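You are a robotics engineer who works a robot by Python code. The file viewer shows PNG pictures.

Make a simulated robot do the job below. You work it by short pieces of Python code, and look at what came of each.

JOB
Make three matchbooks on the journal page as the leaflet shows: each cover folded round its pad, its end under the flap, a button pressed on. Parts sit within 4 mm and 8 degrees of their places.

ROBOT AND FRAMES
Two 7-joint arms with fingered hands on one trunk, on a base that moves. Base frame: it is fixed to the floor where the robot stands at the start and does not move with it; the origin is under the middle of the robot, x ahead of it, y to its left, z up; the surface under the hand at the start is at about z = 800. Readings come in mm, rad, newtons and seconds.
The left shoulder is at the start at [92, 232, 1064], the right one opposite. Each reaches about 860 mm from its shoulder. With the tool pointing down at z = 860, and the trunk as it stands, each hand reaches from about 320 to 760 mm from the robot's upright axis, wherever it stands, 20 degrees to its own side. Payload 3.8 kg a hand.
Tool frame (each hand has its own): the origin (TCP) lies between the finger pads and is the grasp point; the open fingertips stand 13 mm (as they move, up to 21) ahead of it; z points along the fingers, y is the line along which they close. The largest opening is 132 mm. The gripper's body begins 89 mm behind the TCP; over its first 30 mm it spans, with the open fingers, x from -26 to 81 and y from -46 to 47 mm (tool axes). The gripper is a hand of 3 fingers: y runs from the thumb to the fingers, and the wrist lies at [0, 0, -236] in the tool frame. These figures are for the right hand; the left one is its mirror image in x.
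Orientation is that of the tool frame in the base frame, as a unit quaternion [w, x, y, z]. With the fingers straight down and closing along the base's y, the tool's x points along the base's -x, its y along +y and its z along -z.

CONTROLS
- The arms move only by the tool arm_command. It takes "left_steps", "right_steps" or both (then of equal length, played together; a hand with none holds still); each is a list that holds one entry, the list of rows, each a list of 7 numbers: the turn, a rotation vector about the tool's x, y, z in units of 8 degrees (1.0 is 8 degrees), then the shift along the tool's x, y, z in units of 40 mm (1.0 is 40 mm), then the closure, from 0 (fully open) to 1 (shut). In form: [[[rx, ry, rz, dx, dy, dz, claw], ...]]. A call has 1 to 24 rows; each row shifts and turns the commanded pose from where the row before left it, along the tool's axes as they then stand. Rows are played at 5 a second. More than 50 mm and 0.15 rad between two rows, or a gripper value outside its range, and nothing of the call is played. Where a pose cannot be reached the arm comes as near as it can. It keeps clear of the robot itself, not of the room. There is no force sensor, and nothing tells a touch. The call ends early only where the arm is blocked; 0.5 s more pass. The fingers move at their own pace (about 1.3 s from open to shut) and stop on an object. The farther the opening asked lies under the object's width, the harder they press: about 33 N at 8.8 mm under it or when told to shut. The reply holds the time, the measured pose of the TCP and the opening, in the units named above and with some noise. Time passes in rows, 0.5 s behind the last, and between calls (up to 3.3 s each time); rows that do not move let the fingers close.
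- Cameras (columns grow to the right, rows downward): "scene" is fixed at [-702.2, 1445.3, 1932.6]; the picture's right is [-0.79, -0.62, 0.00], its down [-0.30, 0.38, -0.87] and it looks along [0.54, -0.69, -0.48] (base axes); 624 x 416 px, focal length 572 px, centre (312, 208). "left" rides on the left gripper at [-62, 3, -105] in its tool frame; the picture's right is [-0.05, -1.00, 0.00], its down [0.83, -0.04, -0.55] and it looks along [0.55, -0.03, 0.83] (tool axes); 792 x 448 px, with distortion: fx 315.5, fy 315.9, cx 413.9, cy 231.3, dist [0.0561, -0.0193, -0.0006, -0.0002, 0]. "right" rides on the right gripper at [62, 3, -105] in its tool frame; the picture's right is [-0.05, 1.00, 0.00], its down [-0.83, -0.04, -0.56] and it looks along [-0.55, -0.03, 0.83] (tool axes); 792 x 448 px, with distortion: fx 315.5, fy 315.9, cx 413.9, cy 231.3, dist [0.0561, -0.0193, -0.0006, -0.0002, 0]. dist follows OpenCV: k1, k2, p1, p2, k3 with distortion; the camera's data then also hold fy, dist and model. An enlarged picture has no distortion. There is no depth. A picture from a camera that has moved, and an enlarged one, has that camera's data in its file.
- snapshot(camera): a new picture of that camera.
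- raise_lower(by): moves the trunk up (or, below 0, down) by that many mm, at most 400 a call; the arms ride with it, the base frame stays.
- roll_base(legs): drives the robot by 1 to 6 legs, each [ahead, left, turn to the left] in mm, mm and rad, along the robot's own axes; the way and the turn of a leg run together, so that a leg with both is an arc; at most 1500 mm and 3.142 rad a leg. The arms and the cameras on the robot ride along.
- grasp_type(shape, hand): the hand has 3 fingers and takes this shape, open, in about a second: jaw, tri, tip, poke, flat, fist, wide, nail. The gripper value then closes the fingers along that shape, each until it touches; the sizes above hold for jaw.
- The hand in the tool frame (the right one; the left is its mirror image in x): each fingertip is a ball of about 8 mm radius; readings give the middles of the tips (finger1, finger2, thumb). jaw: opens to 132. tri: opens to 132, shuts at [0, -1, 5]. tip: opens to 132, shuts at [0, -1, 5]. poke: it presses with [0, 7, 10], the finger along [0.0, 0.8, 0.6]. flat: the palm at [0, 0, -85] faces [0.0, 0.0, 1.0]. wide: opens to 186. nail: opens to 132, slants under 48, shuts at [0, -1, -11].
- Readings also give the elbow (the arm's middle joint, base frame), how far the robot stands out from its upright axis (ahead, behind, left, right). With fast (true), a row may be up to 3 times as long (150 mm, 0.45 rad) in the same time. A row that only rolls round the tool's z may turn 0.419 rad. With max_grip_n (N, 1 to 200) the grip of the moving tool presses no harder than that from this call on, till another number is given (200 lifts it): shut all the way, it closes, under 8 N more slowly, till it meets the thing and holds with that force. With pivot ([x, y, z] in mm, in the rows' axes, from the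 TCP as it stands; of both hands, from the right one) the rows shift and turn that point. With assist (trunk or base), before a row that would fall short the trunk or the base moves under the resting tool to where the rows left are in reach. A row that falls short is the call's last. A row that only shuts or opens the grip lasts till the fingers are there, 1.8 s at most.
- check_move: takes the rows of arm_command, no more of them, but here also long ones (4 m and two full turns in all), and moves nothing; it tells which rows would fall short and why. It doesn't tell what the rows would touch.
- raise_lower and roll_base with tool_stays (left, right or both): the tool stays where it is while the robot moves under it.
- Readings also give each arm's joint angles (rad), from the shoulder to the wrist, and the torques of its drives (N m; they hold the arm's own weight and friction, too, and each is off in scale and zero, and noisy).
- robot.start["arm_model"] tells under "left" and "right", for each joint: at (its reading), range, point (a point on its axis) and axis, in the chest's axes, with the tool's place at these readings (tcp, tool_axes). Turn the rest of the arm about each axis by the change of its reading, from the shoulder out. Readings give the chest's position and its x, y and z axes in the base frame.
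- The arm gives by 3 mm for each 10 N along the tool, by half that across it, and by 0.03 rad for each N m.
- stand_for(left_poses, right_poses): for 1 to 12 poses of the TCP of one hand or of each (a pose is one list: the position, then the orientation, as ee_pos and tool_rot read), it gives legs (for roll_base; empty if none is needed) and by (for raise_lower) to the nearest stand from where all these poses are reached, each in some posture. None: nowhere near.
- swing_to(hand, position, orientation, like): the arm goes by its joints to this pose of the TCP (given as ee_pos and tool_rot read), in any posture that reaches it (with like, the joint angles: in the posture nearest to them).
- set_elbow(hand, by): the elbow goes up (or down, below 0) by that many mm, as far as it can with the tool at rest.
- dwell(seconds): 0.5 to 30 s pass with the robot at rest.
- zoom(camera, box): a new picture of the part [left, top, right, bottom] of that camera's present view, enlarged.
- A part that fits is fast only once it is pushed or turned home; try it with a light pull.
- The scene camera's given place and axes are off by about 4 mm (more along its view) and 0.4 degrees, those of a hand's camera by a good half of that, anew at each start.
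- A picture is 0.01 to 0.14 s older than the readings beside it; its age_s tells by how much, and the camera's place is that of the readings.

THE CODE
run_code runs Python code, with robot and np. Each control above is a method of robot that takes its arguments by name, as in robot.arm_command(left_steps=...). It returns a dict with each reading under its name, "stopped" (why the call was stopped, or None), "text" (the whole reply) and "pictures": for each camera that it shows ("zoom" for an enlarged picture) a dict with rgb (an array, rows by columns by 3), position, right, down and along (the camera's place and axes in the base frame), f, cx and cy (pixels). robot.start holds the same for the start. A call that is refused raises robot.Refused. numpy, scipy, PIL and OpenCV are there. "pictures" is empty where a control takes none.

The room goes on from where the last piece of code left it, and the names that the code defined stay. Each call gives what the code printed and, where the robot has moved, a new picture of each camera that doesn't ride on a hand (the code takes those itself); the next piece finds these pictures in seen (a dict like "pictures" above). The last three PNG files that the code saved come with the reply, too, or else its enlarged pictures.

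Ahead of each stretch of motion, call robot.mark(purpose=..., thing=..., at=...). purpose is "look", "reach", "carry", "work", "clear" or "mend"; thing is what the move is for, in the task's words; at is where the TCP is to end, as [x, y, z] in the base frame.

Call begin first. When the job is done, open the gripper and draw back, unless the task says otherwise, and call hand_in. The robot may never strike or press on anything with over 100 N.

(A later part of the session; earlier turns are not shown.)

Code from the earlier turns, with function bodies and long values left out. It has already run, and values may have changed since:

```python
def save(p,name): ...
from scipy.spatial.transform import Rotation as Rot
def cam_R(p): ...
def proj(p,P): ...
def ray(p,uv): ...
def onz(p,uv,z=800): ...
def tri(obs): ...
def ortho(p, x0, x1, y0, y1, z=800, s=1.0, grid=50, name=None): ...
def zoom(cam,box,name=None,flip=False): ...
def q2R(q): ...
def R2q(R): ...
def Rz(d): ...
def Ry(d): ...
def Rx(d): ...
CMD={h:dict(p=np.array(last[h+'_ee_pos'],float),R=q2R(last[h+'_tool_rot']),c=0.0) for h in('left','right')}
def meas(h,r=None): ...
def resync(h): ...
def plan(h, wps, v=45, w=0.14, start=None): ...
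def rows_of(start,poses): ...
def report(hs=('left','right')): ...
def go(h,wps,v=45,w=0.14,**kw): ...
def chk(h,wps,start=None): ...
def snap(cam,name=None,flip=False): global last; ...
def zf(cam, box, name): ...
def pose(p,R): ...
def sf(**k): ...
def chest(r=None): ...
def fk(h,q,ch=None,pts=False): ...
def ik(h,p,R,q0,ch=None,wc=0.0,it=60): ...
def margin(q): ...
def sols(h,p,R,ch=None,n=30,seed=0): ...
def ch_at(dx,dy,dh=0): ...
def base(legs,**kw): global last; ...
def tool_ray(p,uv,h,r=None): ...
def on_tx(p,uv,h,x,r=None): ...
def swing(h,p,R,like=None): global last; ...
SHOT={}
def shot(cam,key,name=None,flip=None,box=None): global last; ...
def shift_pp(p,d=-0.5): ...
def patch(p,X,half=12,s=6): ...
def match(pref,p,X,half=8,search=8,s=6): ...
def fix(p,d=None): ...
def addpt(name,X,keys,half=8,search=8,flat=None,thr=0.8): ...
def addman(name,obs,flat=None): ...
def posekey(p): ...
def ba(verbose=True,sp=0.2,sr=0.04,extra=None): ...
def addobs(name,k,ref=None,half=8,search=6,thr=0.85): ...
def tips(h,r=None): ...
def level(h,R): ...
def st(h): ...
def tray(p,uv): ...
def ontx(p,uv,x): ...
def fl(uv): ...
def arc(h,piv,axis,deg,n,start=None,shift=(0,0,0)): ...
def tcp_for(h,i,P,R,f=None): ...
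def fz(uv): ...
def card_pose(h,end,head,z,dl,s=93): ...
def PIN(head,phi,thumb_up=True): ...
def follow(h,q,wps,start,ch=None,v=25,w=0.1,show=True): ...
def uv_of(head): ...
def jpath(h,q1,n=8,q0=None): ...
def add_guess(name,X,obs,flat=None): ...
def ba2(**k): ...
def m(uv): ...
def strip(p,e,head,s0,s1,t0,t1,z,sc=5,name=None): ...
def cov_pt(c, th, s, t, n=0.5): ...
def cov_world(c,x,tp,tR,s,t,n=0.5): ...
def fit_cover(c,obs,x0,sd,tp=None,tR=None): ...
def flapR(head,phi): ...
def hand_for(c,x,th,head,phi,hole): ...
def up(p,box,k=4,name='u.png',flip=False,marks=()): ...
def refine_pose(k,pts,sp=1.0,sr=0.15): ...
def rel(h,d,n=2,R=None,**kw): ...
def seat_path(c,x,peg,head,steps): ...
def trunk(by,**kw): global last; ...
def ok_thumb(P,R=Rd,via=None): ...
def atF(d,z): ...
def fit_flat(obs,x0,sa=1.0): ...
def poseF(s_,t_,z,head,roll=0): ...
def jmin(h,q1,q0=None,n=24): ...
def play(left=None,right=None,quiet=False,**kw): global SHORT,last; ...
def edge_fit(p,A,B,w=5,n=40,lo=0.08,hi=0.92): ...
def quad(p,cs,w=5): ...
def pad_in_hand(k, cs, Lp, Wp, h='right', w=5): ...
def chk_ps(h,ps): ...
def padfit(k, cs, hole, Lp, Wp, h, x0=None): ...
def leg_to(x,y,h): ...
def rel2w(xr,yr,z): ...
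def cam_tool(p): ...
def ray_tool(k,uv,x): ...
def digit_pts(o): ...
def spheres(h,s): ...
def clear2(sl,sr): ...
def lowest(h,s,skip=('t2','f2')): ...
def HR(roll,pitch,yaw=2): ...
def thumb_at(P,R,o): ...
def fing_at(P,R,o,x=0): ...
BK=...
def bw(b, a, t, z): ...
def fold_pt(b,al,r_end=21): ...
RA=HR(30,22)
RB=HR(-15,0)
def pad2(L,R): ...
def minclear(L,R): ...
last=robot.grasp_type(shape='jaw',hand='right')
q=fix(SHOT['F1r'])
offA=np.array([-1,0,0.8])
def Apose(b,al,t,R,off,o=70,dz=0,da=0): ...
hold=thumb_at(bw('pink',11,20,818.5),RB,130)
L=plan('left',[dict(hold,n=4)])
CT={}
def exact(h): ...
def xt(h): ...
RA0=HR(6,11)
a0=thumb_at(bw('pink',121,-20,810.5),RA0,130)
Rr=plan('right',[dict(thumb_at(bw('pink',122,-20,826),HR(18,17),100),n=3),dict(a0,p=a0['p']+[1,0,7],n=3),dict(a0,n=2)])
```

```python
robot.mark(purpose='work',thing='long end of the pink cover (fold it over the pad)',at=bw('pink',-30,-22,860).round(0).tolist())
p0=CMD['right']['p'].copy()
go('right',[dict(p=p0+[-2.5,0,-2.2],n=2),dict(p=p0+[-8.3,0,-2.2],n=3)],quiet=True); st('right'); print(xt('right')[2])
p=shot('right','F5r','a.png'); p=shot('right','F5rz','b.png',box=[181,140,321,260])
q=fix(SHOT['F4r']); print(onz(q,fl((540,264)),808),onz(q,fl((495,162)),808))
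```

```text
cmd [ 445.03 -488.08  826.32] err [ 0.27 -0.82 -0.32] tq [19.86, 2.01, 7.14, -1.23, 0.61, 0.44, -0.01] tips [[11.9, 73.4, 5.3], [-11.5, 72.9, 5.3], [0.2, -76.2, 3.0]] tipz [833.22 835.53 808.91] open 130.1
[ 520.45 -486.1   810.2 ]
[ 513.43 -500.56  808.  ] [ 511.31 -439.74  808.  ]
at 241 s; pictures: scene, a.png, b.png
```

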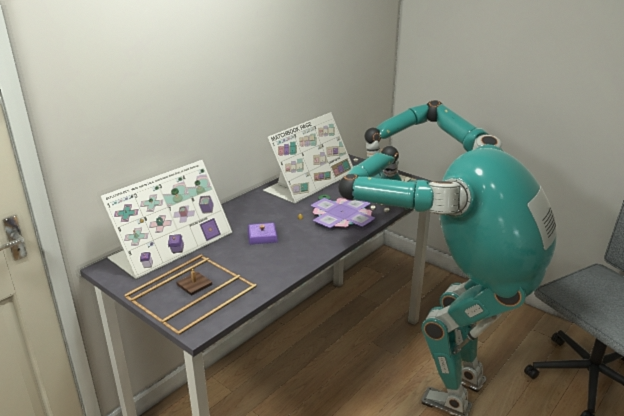

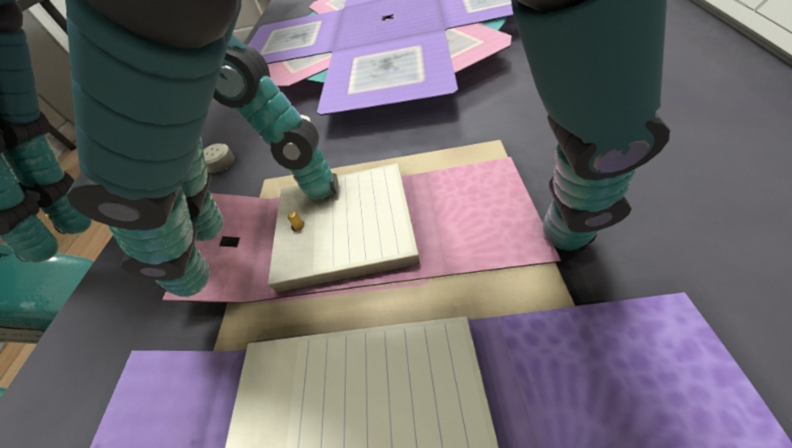

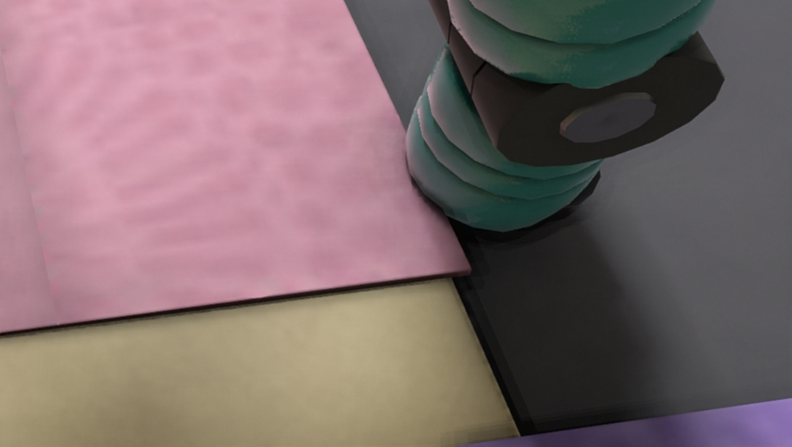

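```python
def fold_pt(b,al,r_end=22):
    B=BK[b]; a1=B['s1']-56; Lf=B['L']-B['s2']; Rr=Lf+11+0.8; a=np.radians(al); er=np.array([np.cos(a),np.sin(a)]); eo=np.array([np.sin(a),-np.cos(a)])
    if al<=90:
        ph=np.radians(np.interp(al,[0,20,45,65,90],[8,-8,-22,-25,0])); de=np.interp(al,[0,4,45,65,90],[4.2,5,5,6.5,10])
        return np.array([a1,807.2])+er*(Rr-de)+8.3*np.array([np.cos(ph),np.sin(ph)])
    rr=np.interp(al,[90,135,190],[Lf-9.2,Lf-r_end-3,Lf-r_end-1])
    return np.array([a1,818.2])+er*rr+eo*8.4
def Apose(b,al,sd,off=np.zeros(3),t=20,dz=0,da=0):
    a,z=fold_pt(b,al); R=HR(-sd*np.interp(al,[0,45,135],[6,6,30]),np.interp(al,[0,40,90,150],[11,27,27,16]),BK[b]['hd'])
    return thumb_at(bw(b,a+da,sd*t,z+dz)+off,R,130)
print(Apose('pink',0,-1)['p'],CMD['right']['p'])
for al in (10,20,45,70,90,110,135,160,180): print(al,fold_pt('pink',al).round(1),clear2(CMD['left'],Apose('pink',al,-1)),lowest('right',Apose('pink',al,-1)))
Rr=[Apose('pink',al,-1) for al in (1.5,3.5,6,9,12,15)]
play(right=Rr,quiet=True); st('right'); print(xt('right')[2])
p=shot('right','F6r','a.png'); p=shot('right','F6rz','b.png',box=[181,140,321,260]); p=shot('left','F6l','c.png')
```

```text
[ 445.16 -488.5   826.38] [ 445.03 -488.08  826.32]
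10 [111.3 815.9] (27.9, 't0', 'f1') (826.0, 't1')
20 [109.  823.2] (28.1, 't0', 'f1') (833.0, 't1')
45 [ 96.8 839.7] (22.1, 'body', 'f2') (848.0, 't1')
70 [ 77.8 849.6] (19.8, 'box', 'f1') (858.0, 't1')
90 [ 61.8 852.5] (15.5, 'box', 'f1') (860.0, 't1')
110 [ 52.1 846.7] (22.7, 'box', 'f1') (854.0, 't1')
135 [ 46.4 837.2] (22.6, 'f0', 'f2') (844.0, 't1')
160 [ 38.1 832.7] (19.3, 'f0', 'f2') (840.0, 't1')
180 [ 33.4 826.6] (18.0, 'f1', 'f2') (834.0, 't1')
cmd [ 444.98 -488.51  845.08] err [-0.68 -1.49  0.12] tq [21.98, 2.34, 7.16, -1.63, 0.21, 0.12, 0.05] tips [[11.9, 73.4, 5.3], [-11.5, 72.9, 5.3], [0.3, -74.4, 4.9]] tipz [860.48 862.56 818.76] open 130.3
[ 513.9  -486.87  818.8 ]
at 242 s; pictures: scene, a.png, b.png, c.png
```

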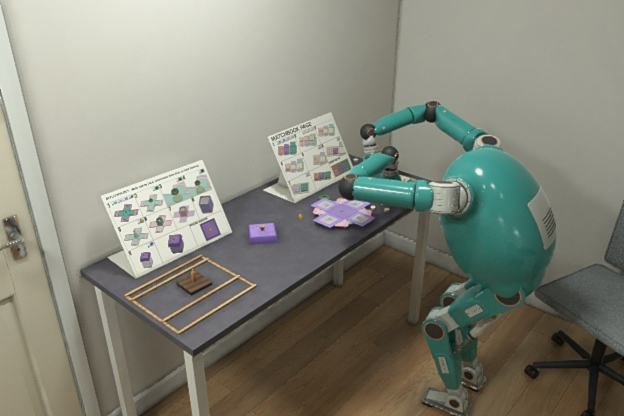

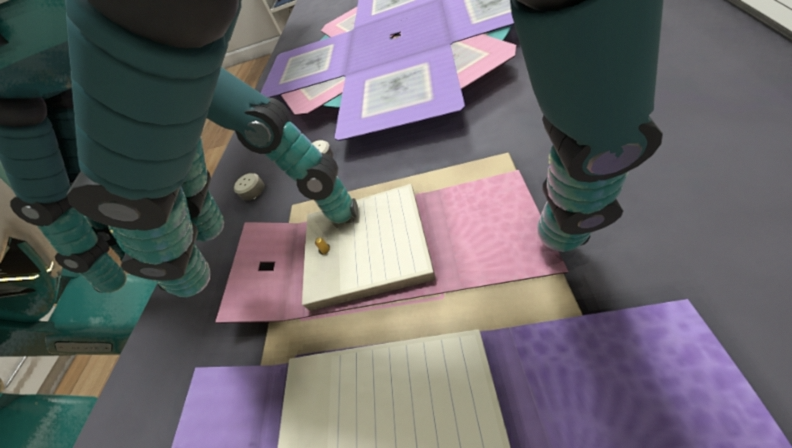

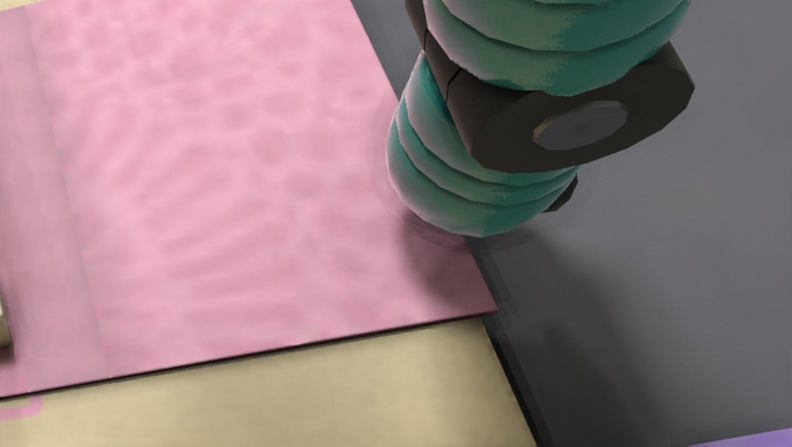

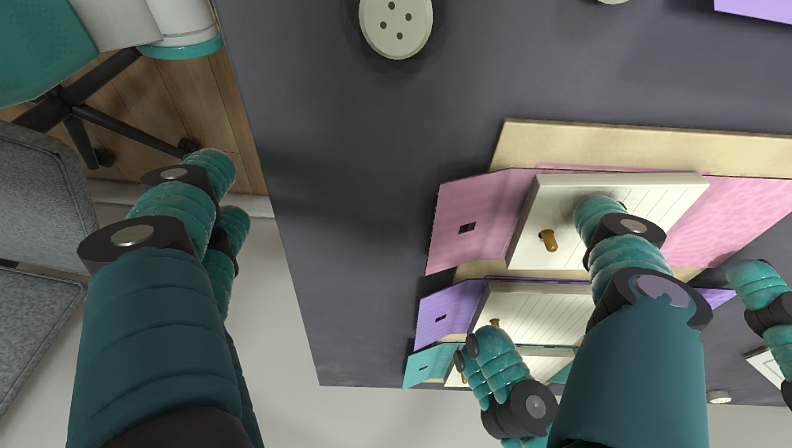

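```python
p=shot('left','N1','a.png',box=[440,310,550,420])
p=shot('right','N2','b.png',box=[421,205,501,285])
p=shot('left','N3','c.png',box=[712,235,792,335])
```

```text
at 242 s; pictures: a.png, b.png, c.png
```

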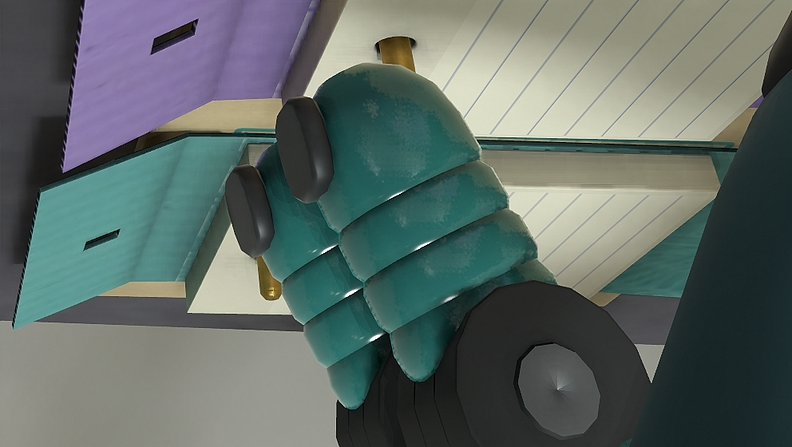

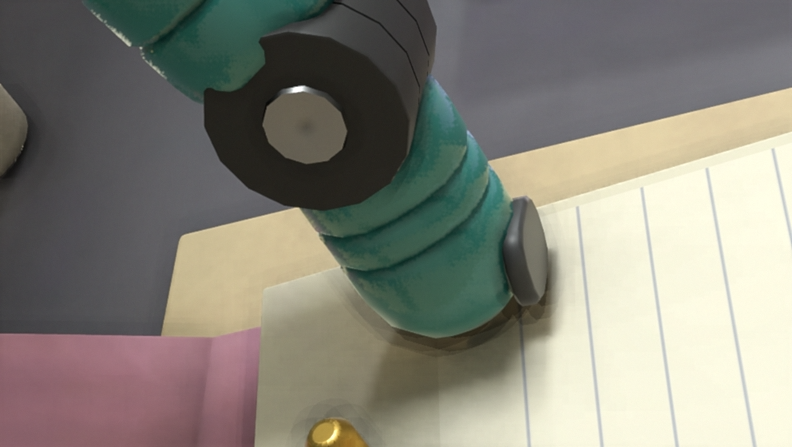

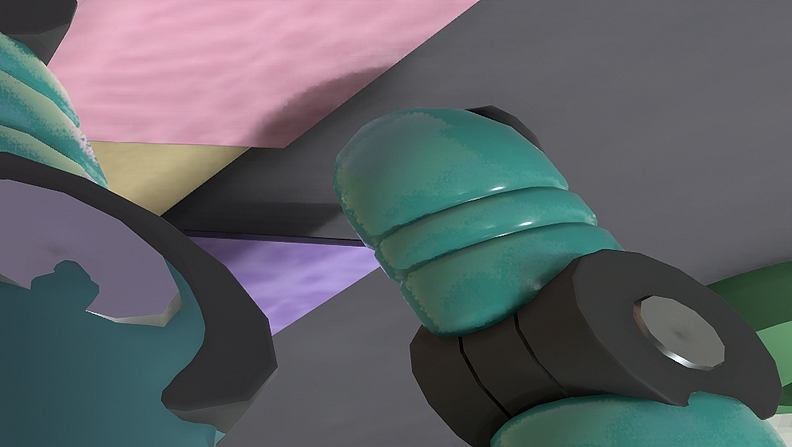

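```python
robot.mark(purpose='mend',thing='long end of the pink cover (get the nail under its edge)',at=bw('pink',90,-20,812).round(0).tolist())
last=robot.grasp_type(shape='nail',hand='right'); CMD['right']['c']=0.0
def tip_pose(P,R,f,c): return dict(p=np.array(P,float)-R.apply(f),R=R,c=c)
RN=HR(2,17,2.1)
hv=tip_pose(bw('pink',124,-18,834),RN,[0,-31,-11],0.665)
Rr=plan('right',[dict(p=CMD['right']['p']+[14,0,6],c=0.2,n=2),dict(hv,n=4),dict(n=1)])
play(right=Rr,quiet=True); st('right'); print(xt('right'))
p=shot('right','F7r','a.png'); p=shot('left','F7l','b.png')
```

```text
cmd [ 495.22 -483.86  832.55] err [ 0.98 -1.54  0.95] tq [24.27, 3.38, 6.51, -1.53, 0.18, 0.12, 0.08] tips [[11.3, 26.8, -11.7], [-11.8, 27.1, -12.3], [0.1, -28.4, -8.0]] tipz [852.18 853.58 832.81] open 48.3
[[ 472.64 -497.95  851.61]
 [ 472.   -474.89  852.99]
 [ 524.03 -484.96  832.22]]
at 245 s; pictures: scene, a.png, b.png
```

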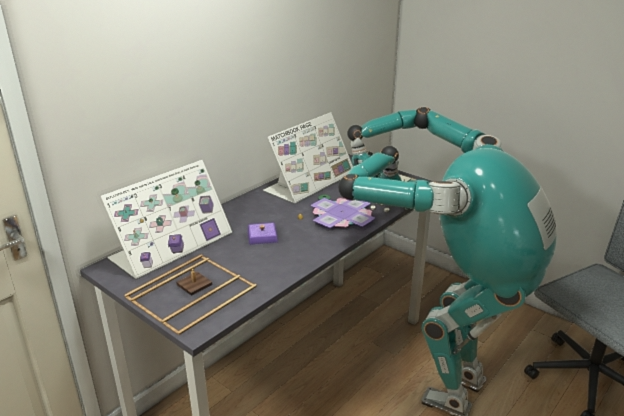

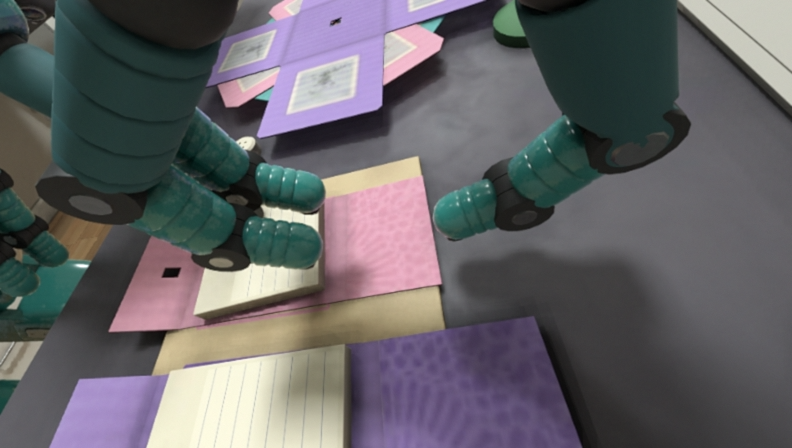

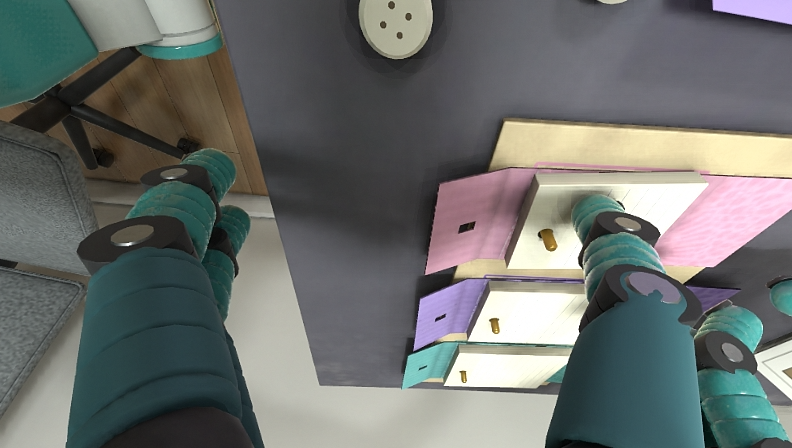

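```python
print(ray_tool('F7r',fl((524,217)),9.5),ray_tool('F7r',fl((640,150)),11),ray_tool('F7r',fl((221,262)),21.5),ray_tool('F7r',fl((91,204)),23))
fN=np.array([0,-28.4,-8]); cN=0.665
e=xt('right')[2]-(CMD['right']['p']+CMD['right']['R'].apply(fN)); print('offset',e)
Rr=plan('right',[dict(tip_pose(bw('pink',121,-18,816),RN,fN,cN),n=2),dict(tip_pose(bw('pink',119,-18,811.8),RN,fN,cN),n=2),dict(tip_pose(bw('pink',112.5,-18,811.8),RN,fN,cN),n=3)])
play(right=Rr,quiet=True); st('right'); print(xt('right')[2],bw('pink',112.5,-18,811.8))
p=shot('right','F8rz','a.png',box=[271,160,391,260]); p=shot('left','F8lz','b.png',box=[692,200,792,320])
```

```text
[-47.39 -19.94] [-63.33 -50.32] [ 47.41 -22.41] [ 59.62 -54.28]
offset [-0.68 -1.9   0.33]
cmd [ 487.1  -484.27  812.46] err [-0.6  -2.23  1.24] tq [22.64, 2.85, 6.64, -1.81, 0.16, 0.12, -0.02] tips [[12.2, 30.2, -10.9], [-12.4, 30.0, -11.4], [0.2, -31.9, -11.6]] tipz [832.53 833.77 815.47] open 43.3
[ 519.54 -485.33  815.76] [ 516.58 -483.47  811.8 ]
at 247 s; pictures: scene, a.png, b.png
```

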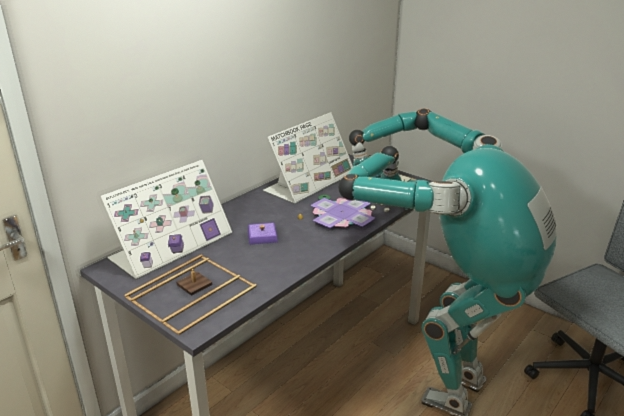

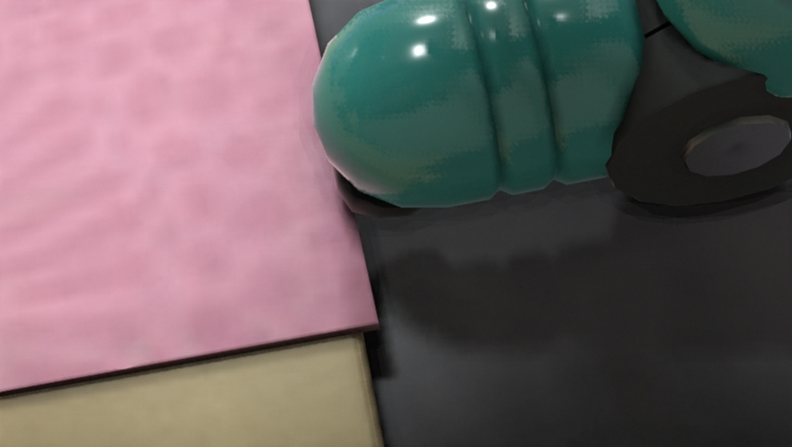

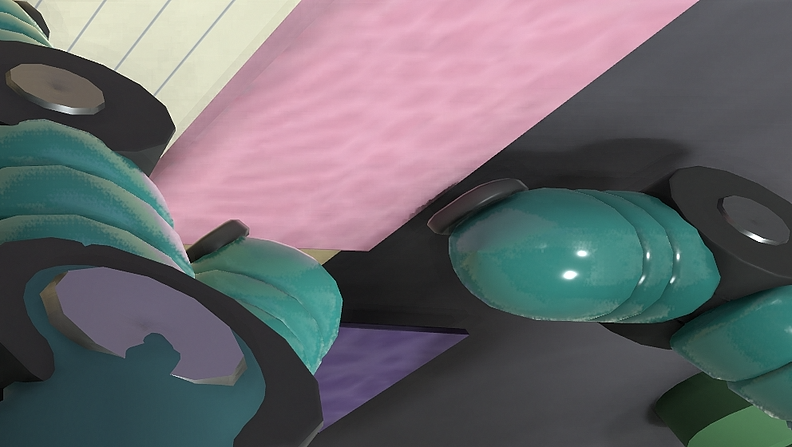

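```python
fN=np.array([0,-31.8,-11.5]); offN=np.array([0.3,0,-0.9])
Rr=plan('right',[dict(tip_pose(bw('pink',118,-18,814.5)+offN,RN,fN,cN),n=1),dict(tip_pose(bw('pink',118,-18,811.6)+offN,RN,fN,cN),n=2),dict(tip_pose(bw('pink',112,-18,811.6)+offN,RN,fN,cN),n=3)])
play(right=Rr,quiet=True); st('right'); print(xt('right')[2],bw('pink',112,-18,811.6))
p=shot('right','F9rz','a.png',box=[271,160,391,260]); p=shot('left','F9lz','b.png',box=[692,200,792,320])
```

```text
cmd [ 482.62 -484.32  809.01] err [ 1.28 -1.58  0.99] tq [22.06, 2.49, 6.32, -0.35, 1.01, 0.75, 0.02] tips [[12.2, 30.2, -10.9], [-12.4, 30.0, -11.4], [0.2, -33.3, -11.9]] tipz [828.76 830.   811.74] open 46.5
[ 518.71 -484.77  813.42] [ 516.08 -483.48  811.6 ]
at 249 s; pictures: scene, a.png, b.png
```

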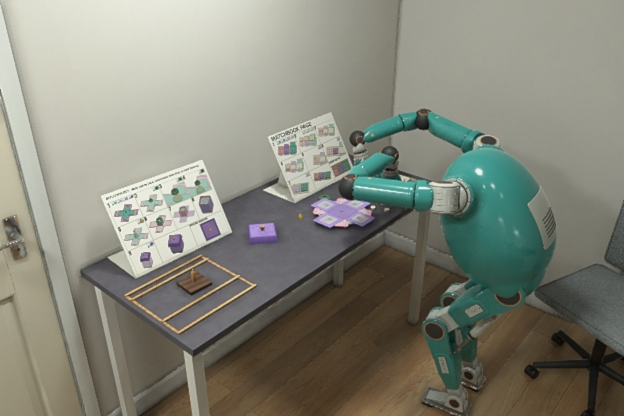

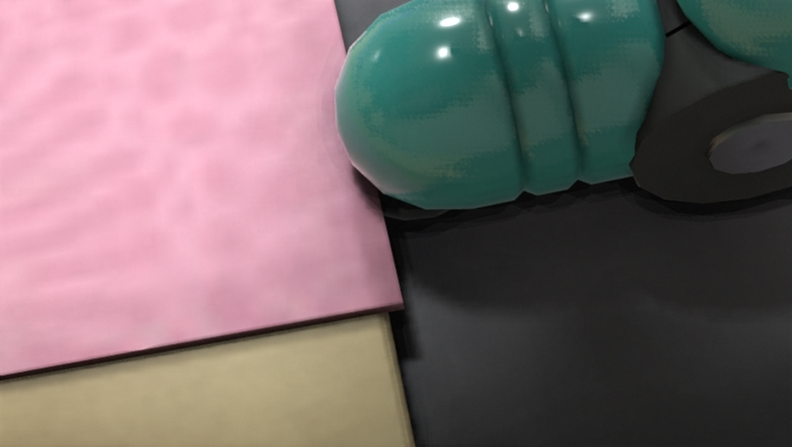

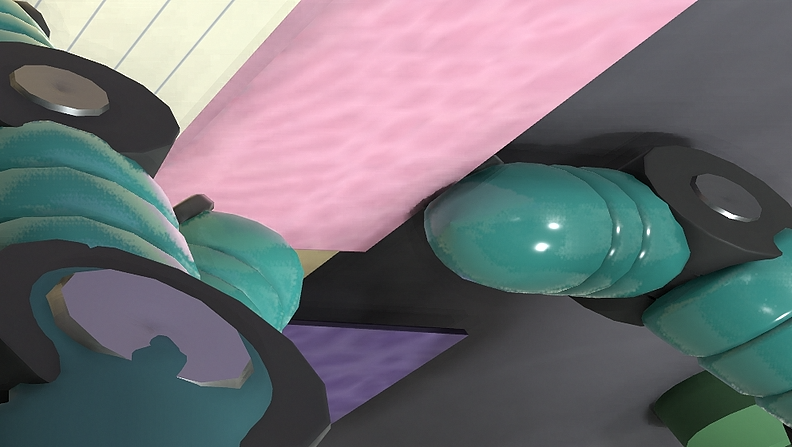

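```python
robot.mark(purpose='work',thing='long end of the pink cover (fold it over the pad)',at=bw('pink',-30,-22,860).round(0).tolist())
def Npose(b,al,sd,t=18,de=None,pitch=None,off=offN,dz=0):
    B=BK[b]; a1=B['s1']-56; Rr=B['L']-B['s1']+0.8; a=np.radians(al)
    de=np.interp(al,[0,5,30,60,90],[3.3,4,4,4,4.5]) if de is None else de
    P=np.array([a1,807.2])+(Rr-de)*np.array([np.cos(a),np.sin(a)])+[6.3,4.4]
    R=HR(-sd*2,17 if pitch is None else pitch,B['hd'])
    return tip_pose(bw(b,P[0],sd*t,P[1]+dz)+off,R,fN,cN)
Rr=[Npose('pink',al,-1) for al in (2,5,9,14,19,25)]
play(right=Rr,quiet=True); st('right'); print(xt('right')[2])
p=shot('right','F10r','a.png'); p=shot('right','F10rz','b.png',box=[271,160,391,260]); p=shot('left','F10l','c.png')
```

```text
cmd [ 476.92 -484.53  830.69] err [ 0.18 -1.27  3.21] tq [20.56, 1.88, 6.11, -0.31, 1.04, 0.6, 0.0] tips [[12.2, 30.2, -10.9], [-12.4, 30.0, -11.4], [0.5, -28.6, -13.2]] tipz [852.5  853.76 838.42] open 43.0
[ 509.01 -486.48  837.91]
at 250 s; pictures: scene, a.png, b.png, c.png
```

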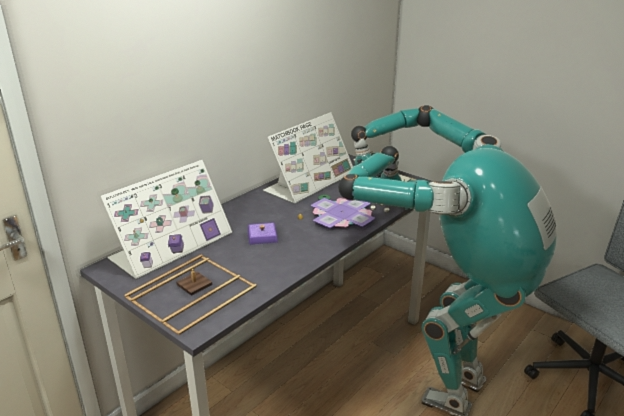

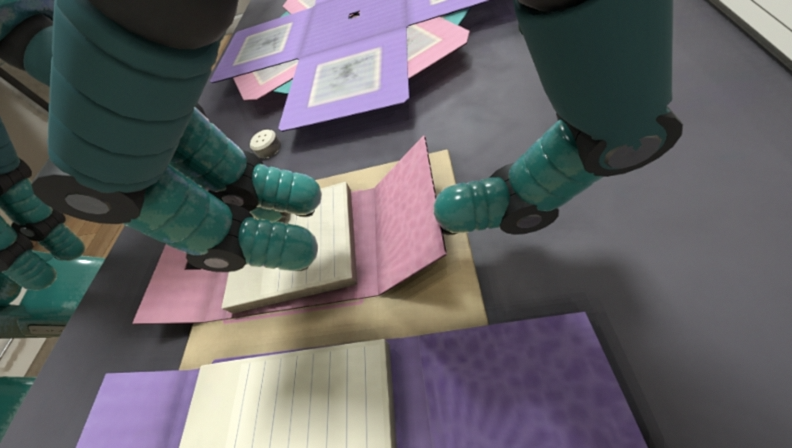

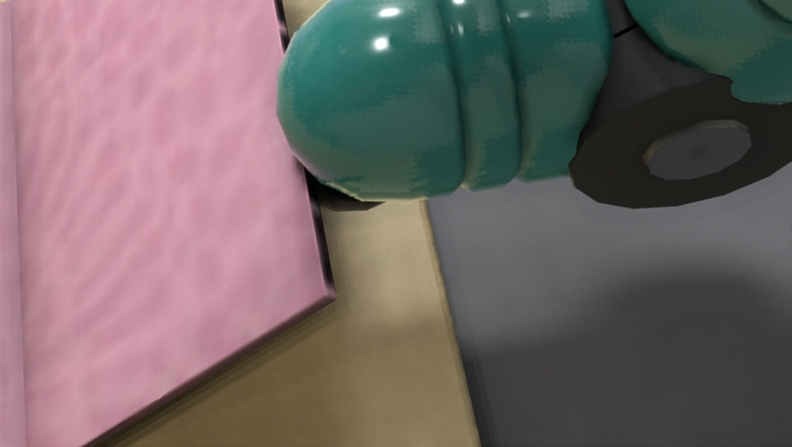

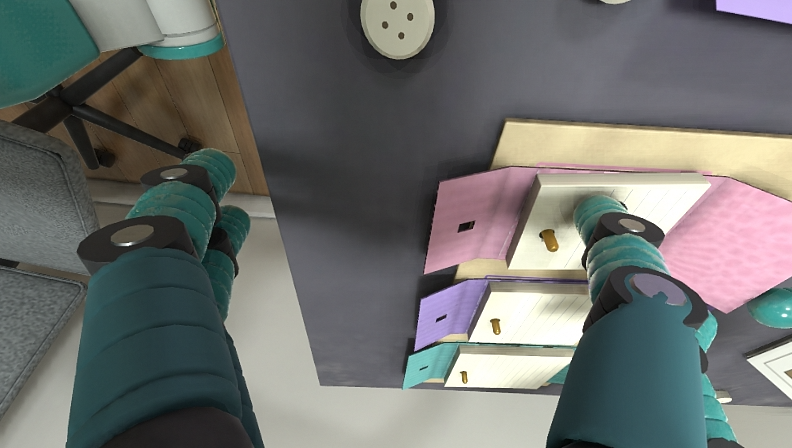

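```python
Rr=[Npose('pink',al,-1,de=4.3) for al in (33,42,52,62,72)]+[tip_pose(bw('pink',68,-18,859.5)+offN,RN,fN,cN),tip_pose(bw('pink',61,-18,856)+offN,RN,fN,cN)]
play(right=Rr,quiet=True); st('right'); print(xt('right')[2])
p=shot('right','F11r','a.png'); p=shot('left','F11l','c.png')
```

```text
cmd [ 431.66 -486.19  853.41] err [0.44 0.59 0.99] tq [20.88, 2.45, 7.18, -1.81, 0.25, 0.2, -0.01] tips [[12.2, 30.2, -10.9], [-12.4, 30.0, -11.4], [0.0, -30.8, -11.0]] tipz [873.12 874.35 856.07] open 42.6
[ 463.62 -486.37  855.14]
at 253 s; pictures: scene, a.png, c.png
```

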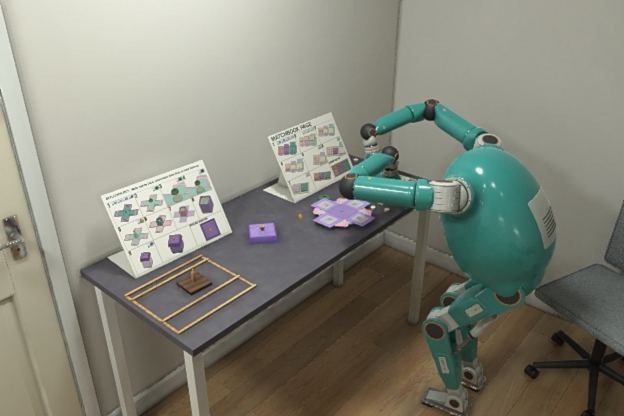

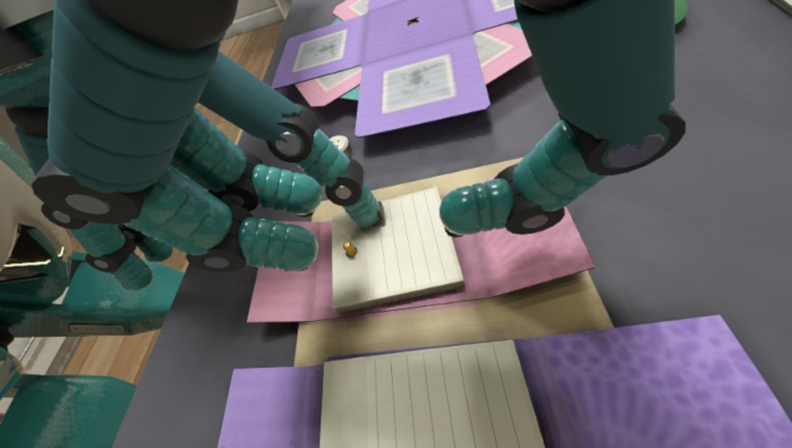

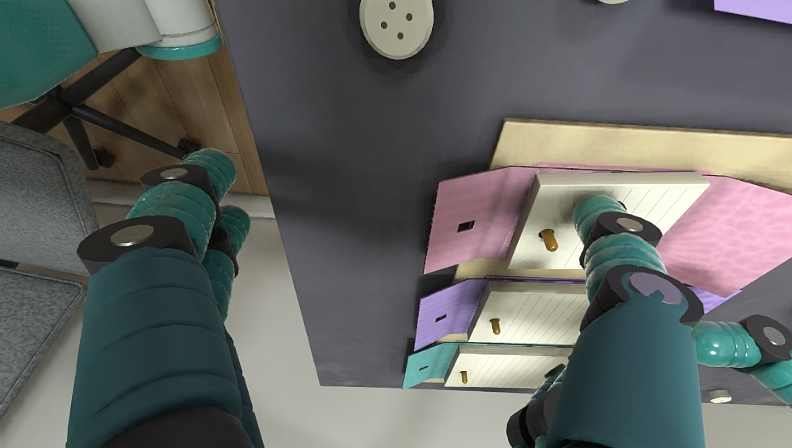

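```python
def ony(q,uv,y):
    d=ray(q,uv); o=np.array(q['position'],float); return o+d*(y-o[1])/d[1]
q=fix(SHOT['F11r']); print(ony(q,fl((596,267)),-498.2),ony(q,fl((497,296)),-499.5),ony(q,fl((468,301)),-500))
robot.mark(purpose='mend',thing='long end of the pink cover (slipped off the nail; thumb goes under it)',at=bw('pink',70,-18,835).round(0).tolist())
RU=HR(4,28,2.1)
Rr=plan('right',[dict(thumb_at(bw('pink',95,-18,850),RU,80),n=3),dict(thumb_at(bw('pink',120,-18,836),RU,80),n=2),dict(thumb_at(bw('pink',117,-18,817.5),RU,80),n=2)])
print(minclear([CMD['left']],Rr))
play(right=Rr,quiet=True); st('right'); print(xt('right')[2],bw('pink',117,-18,817.5))
p=shot('right','F12r','a.png'); p=shot('left','F12l','c.png')
```

```text
[ 510.75 -498.2   816.67] [ 472.86 -499.5   799.31] [ 459.34 -500.    798.25]
(19.0, 't1', 'f2')
cmd [ 479.73 -485.1   844.03] err [-0.43 -1.4   1.67] tq [24.81, 3.98, 5.97, -1.7, 0.26, 0.28, 0.02] tips [[12.4, 48.3, 4.4], [-10.9, 47.9, 4.5], [-0.1, -48.4, 4.2]] tipz [863.62 864.81 819.37] open 78.9
[ 518.58 -484.31  819.93] [ 521.08 -483.3   817.5 ]
at 254 s; pictures: scene, a.png, c.png
```

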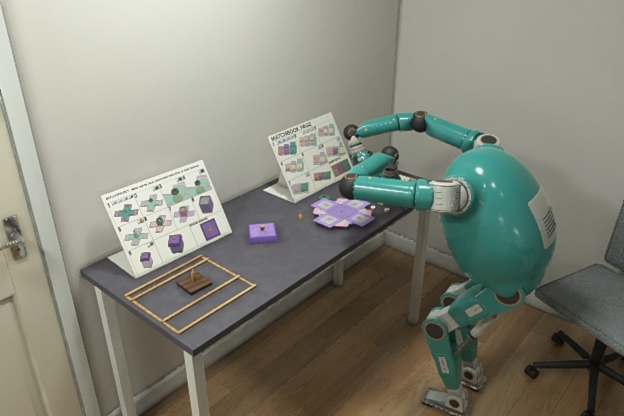

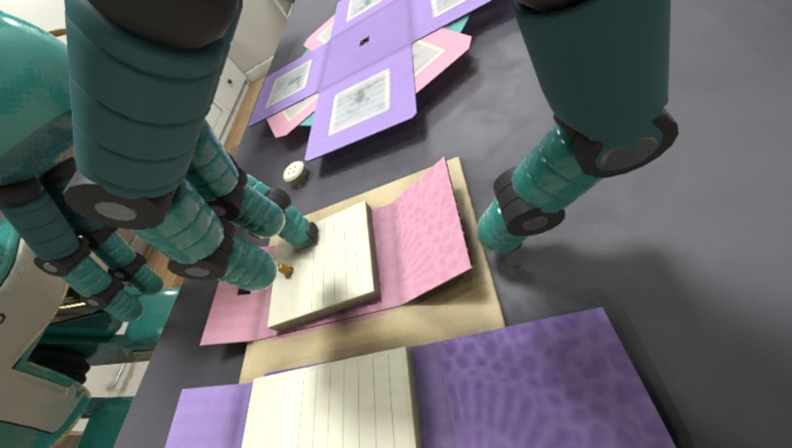

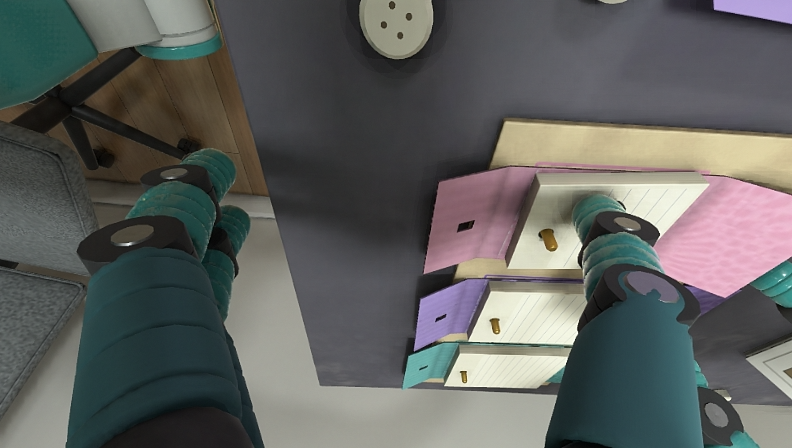

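```python
print(tri([(fix(SHOT['F12r']),fl((471,267))),(fix(SHOT['F12l']),(740,292)),(fix(SHOT['F11r']),fl((596,267)))]))
q=fix(SHOT['F12r']); print(onz(q,fl((404,304)),807.7),onz(q,fl((393,203)),807.7))
p=shot('right','F12rz','a.png',box=[251,130,431,300])
```

```text
(array([ 509.  , -498.12,  823.98]), [np.float64(3.2690634955971256), np.float64(5.341433558268855), np.float64(2.865288989866059)])
[ 470.01 -501.45  807.7 ] [ 468.01 -440.44  807.7 ]
at 254 s; pictures: a.png
```

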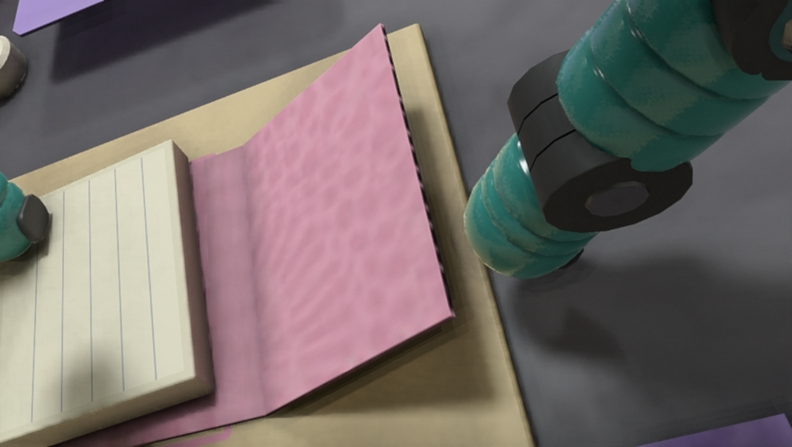

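```python
print(ony(q,fl((471,267)),-500))
robot.mark(purpose='work',thing='long end of the pink cover (fold it over the pad)',at=bw('pink',-20,-22,862).round(0).tolist())
offU=np.array([1.2,0,-1.8])
def spiral(b,pts):
    B=BK[b]; a1=B['s1']-56; return [(a1+r*np.cos(np.radians(th)),807.2+r*np.sin(np.radians(th))) for r,th in pts]
pts=[(112,817.3)]+spiral('pink',[(54.5,13),(51.5,19),(49,28),(47,40),(45,54),(44,68),(43,82),(41,94)])
print(np.round(pts,1))
Rr=[thumb_at(bw('pink',a,-18,z)+offU,HR(4+max(0,i-4)*2.5,28-max(0,i-4)*1.5,2.1),80+max(0,i-4)*6) for i,(a,z) in enumerate(pts)]
print(minclear([CMD['left']],Rr))
play(right=Rr,quiet=True); st('right'); print(xt('right')[2])
p=shot('right','F13r','a.png'); p=shot('left','F13l','c.png')
```

```text
[ 506.19 -500.    825.03]
[[112.  817.3]
 [106.6 819.5]
 [102.2 824. ]
 [ 96.8 830.2]
 [ 89.5 837.4]
 [ 80.  843.6]
 [ 70.  848. ]
 [ 59.5 849.8]
 [ 50.6 848.1]]
(19.8, 't1', 'f2')
cmd [ 400.93 -488.72  872.75] err [-1.03  1.02 -0.75] tq [19.11, 1.97, 7.39, -1.56, 0.53, 0.16, -0.02] tips [[11.9, 60.6, 5.9], [-11.4, 59.7, 6.1], [-0.1, -64.9, 3.1]] tipz [886.61 891.33 845.03] open 105.0
[ 459.79 -485.07  844.79]
at 257 s; pictures: scene, a.png, c.png
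```

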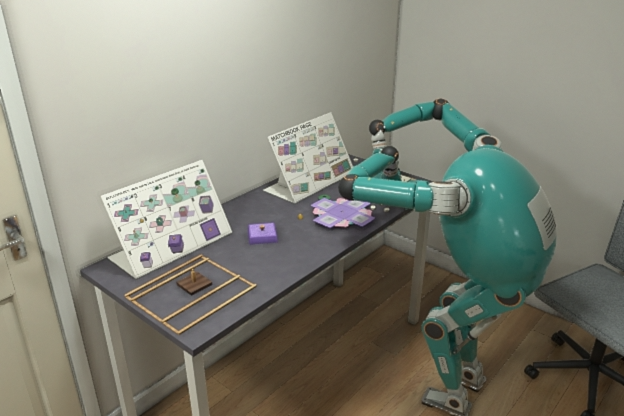

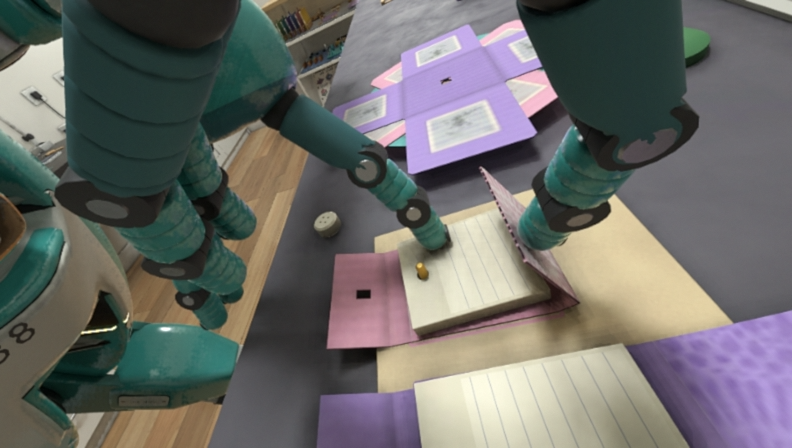

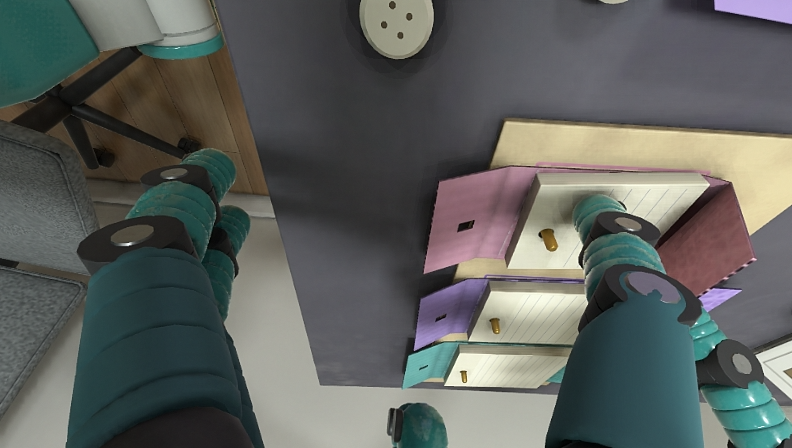

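```python
p=shot('right','F13rz','a.png',box=[181,120,351,290])
q=fix(SHOT['F13r'])
print('C2',onz(q,fl((578,304)),807.5),'pad corner',onz(q,fl((551,296)),815),'edge',ony(q,fl((526,262)),-502),ony(q,fl((480,168)),-440.5))
q=fix(SHOT['F13l']); print('left cam: C2',onz(q,(733,182),807.5),'edge',ony(q,(756,259),onz(q,(733,182),807.5)[1]))
```

```text
C2 [ 467.43 -500.92  807.5 ] pad corner [ 457.74 -498.95  815.  ] edge [ 449.49 -502.    847.97] [ 448.3  -440.5   848.03]
left cam: C2 [ 472.6  -439.72  807.5 ] edge [ 452.74 -439.72  847.67]
at 257 s; pictures: a.png
```

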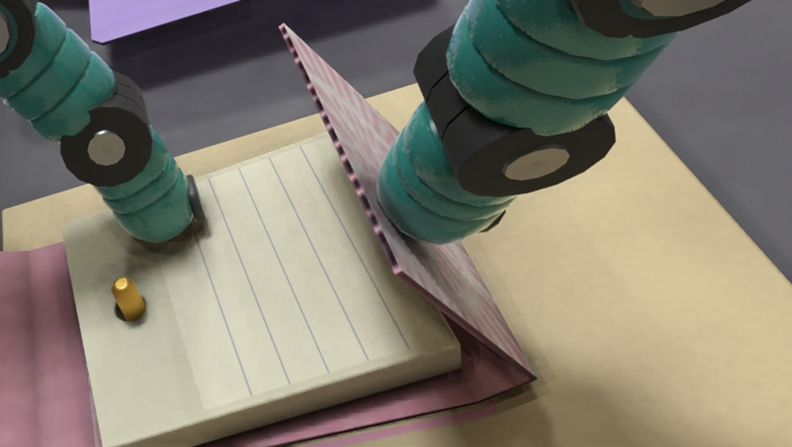

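```python
robot.mark(purpose='mend',thing='long end of the pink cover (outer crease bent too far; ease it back)',at=bw('pink',108,-18,838).round(0).tolist())
R3=HR(0,3,2.1)
def fpt(al,r=33): a=np.radians(al); return 63.7+r*np.cos(a)-8.5*np.sin(a), 807.2+r*np.sin(a)+8.5*np.cos(a)
W=[dict(fing_at(bw('pink',42,-18,847),R3,42),n=6)]+[dict(fing_at(bw('pink',fpt(al)[0],-18,fpt(al)[1]),R3,42),n=1) for al in (92,76,60,46)]
Rr=plan('right',W); print(minclear([CMD['left']],Rr), [np.round(s['p']+s['R'].apply([0,-66*(1-s['c'])-9,4]),0).tolist() for s in Rr])
play(right=Rr,quiet=True); st('right'); print(xt('right'))
p=shot('right','F14r','a.png')
```

```text
(16.5, 't1', 'f2') [[465.0, -486.0, 847.0], [473.0, -486.0, 848.0], [482.0, -485.0, 848.0], [490.0, -485.0, 847.0], [497.0, -484.0, 846.0], [505.0, -484.0, 845.0], [517.0, -483.0, 838.0], [526.0, -483.0, 839.0], [536.0, -483.0, 838.0], [544.0, -482.0, 835.0]]
cmd [ 513.82 -483.57  840.32] err [-0.12 -1.23  1.08] tq [22.01, 2.46, 7.1, -1.9, -0.05, 0.12, -0.01] tips [[12.1, 28.4, -10.9], [-11.9, 28.8, -9.8], [-0.4, -30.0, -12.7]] tipz [853.64 852.58 852.64] open 40.3
[[ 485.78 -496.49  853.71]
 [ 484.48 -472.52  852.66]
 [ 543.72 -481.92  852.67]]
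at 259 s; pictures: scene, a.png
```

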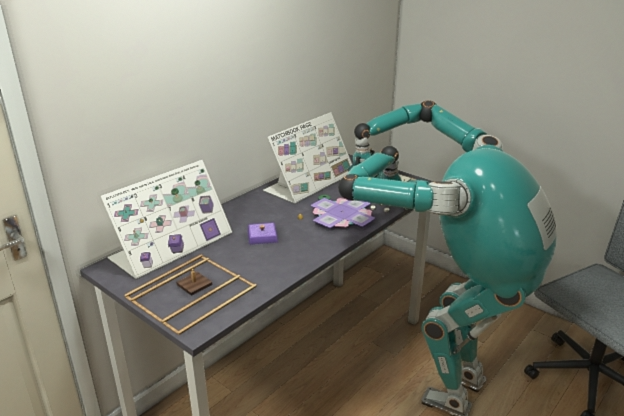

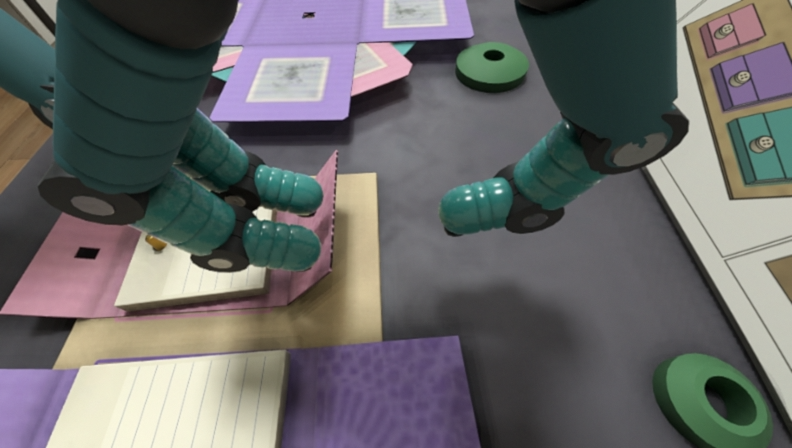

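```python
q=fix(SHOT['F14r']); C=onz(q,fl((288,305)),807.5); E=ony(q,fl((331,270)),C[1]+0.7); print(C,E,np.degrees(np.arctan2(E[2]-C[2],E[0]-C[0])))
p=shot('right','F14rz','b.png',box=[421,120,561,310])
rel('right',[1.5,0,-11],n=3)
p=shot('right','F15r','a.png'); print(xt('right'))
```

```text
[ 469.51 -500.24  807.5 ] [ 495.24 -499.54  841.87] 53.17884016073224
right asked [  1.5   0.  -11. ] got [  1.4   1.4 -10.7] now [ 515.1 -483.4  830.7] q [2.25, 0.88, -1.76, 1.41, -1.2, 1.33, 0.97] tq [22.8, 2.71, 6.83, -1.81, -0.04, -0.06, 0.09]
[[ 487.41 -497.62  842.57]
 [ 486.1  -473.65  841.48]
 [ 545.34 -483.04  841.47]]
at 260 s; pictures: scene, b.png, a.png
```

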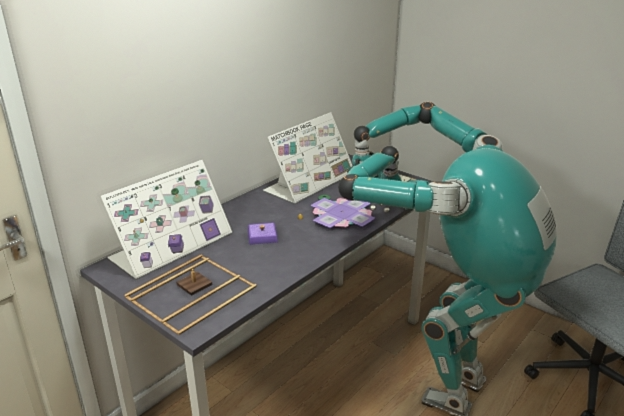

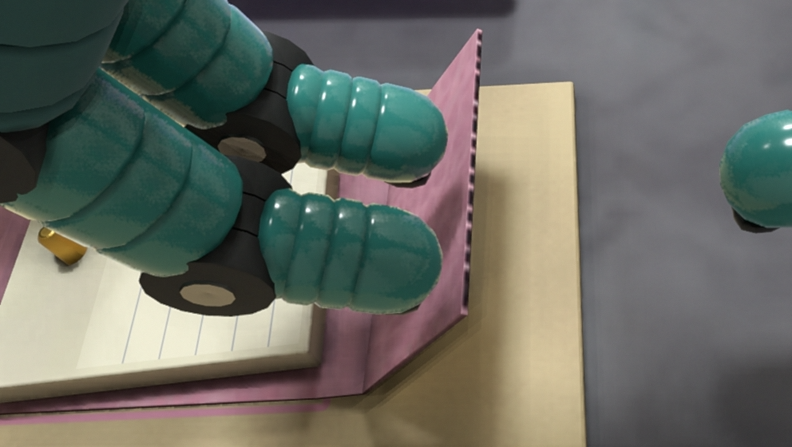

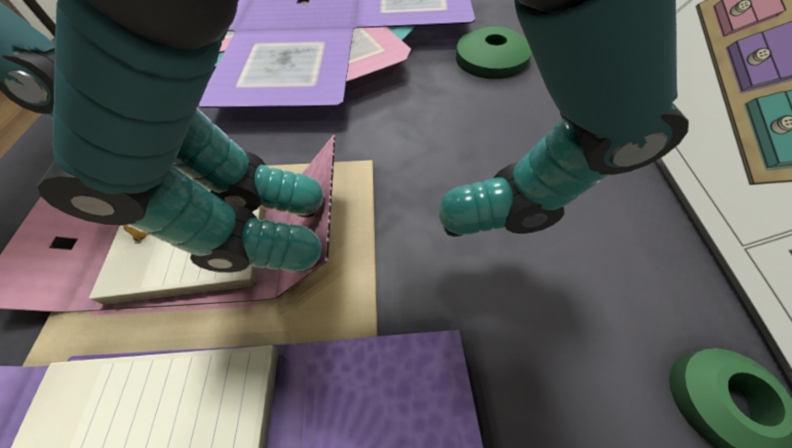

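```python
q=fix(SHOT['F15r']); C=onz(q,fl((276,298)),807.5); E=ony(q,fl((327.5,259)),C[1]+0.7); print(C,E,np.degrees(np.arctan2(E[2]-C[2],E[0]-C[0])),np.linalg.norm(E-C))
p=shot('right','F15rz','b.png',box=[421,120,561,310])
```

```text
[ 469.24 -501.94  807.5 ] [ 497.51 -501.24  840.99] 49.8323931327362 43.832807884325845
at 260 s; pictures: b.png
```

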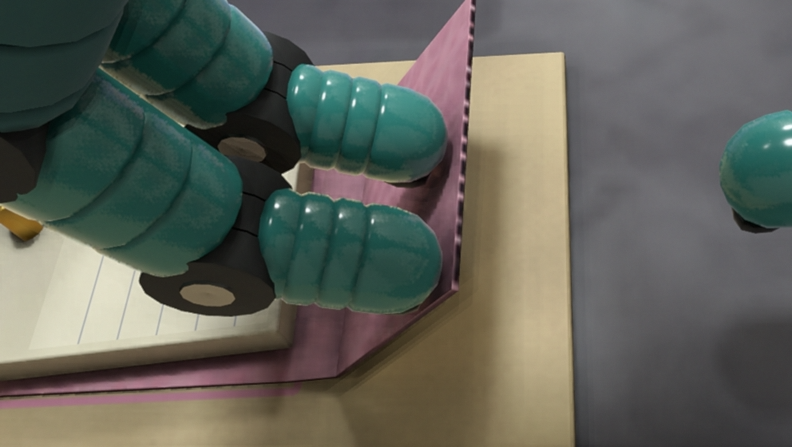

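```python
robot.mark(purpose='work',thing='long end of the pink cover (fold it over the pad)',at=bw('pink',-35,-28,845).round(0).tolist())
Rr=plan('right',[dict(p=CMD['right']['p']+[-14,0,8],R=HR(1,11,2.1),n=2),dict(thumb_at(bw('pink',112,-18,830)+offU,RU,80),n=4)])
print(minclear([CMD['left']],Rr))
play(right=Rr,quiet=True); st('right'); print(xt('right'))
p=shot('right','F16r','a.png')
```

```text
(24.5, 't1', 'f2')
cmd [ 475.93 -485.28  854.73] err [-0.63 -1.62  0.17] tq [24.81, 3.77, 5.97, -1.47, 0.24, 0.17, 0.11] tips [[11.5, 48.7, 5.0], [-10.9, 46.9, 4.5], [0.7, -48.8, 4.3]] tipz [872.35 873.42 828.39] open 79.7
[[ 430.63 -500.25  871.14]
 [ 432.27 -477.85  872.11]
 [ 517.22 -486.04  827.27]]
at 262 s; pictures: scene, a.png
```

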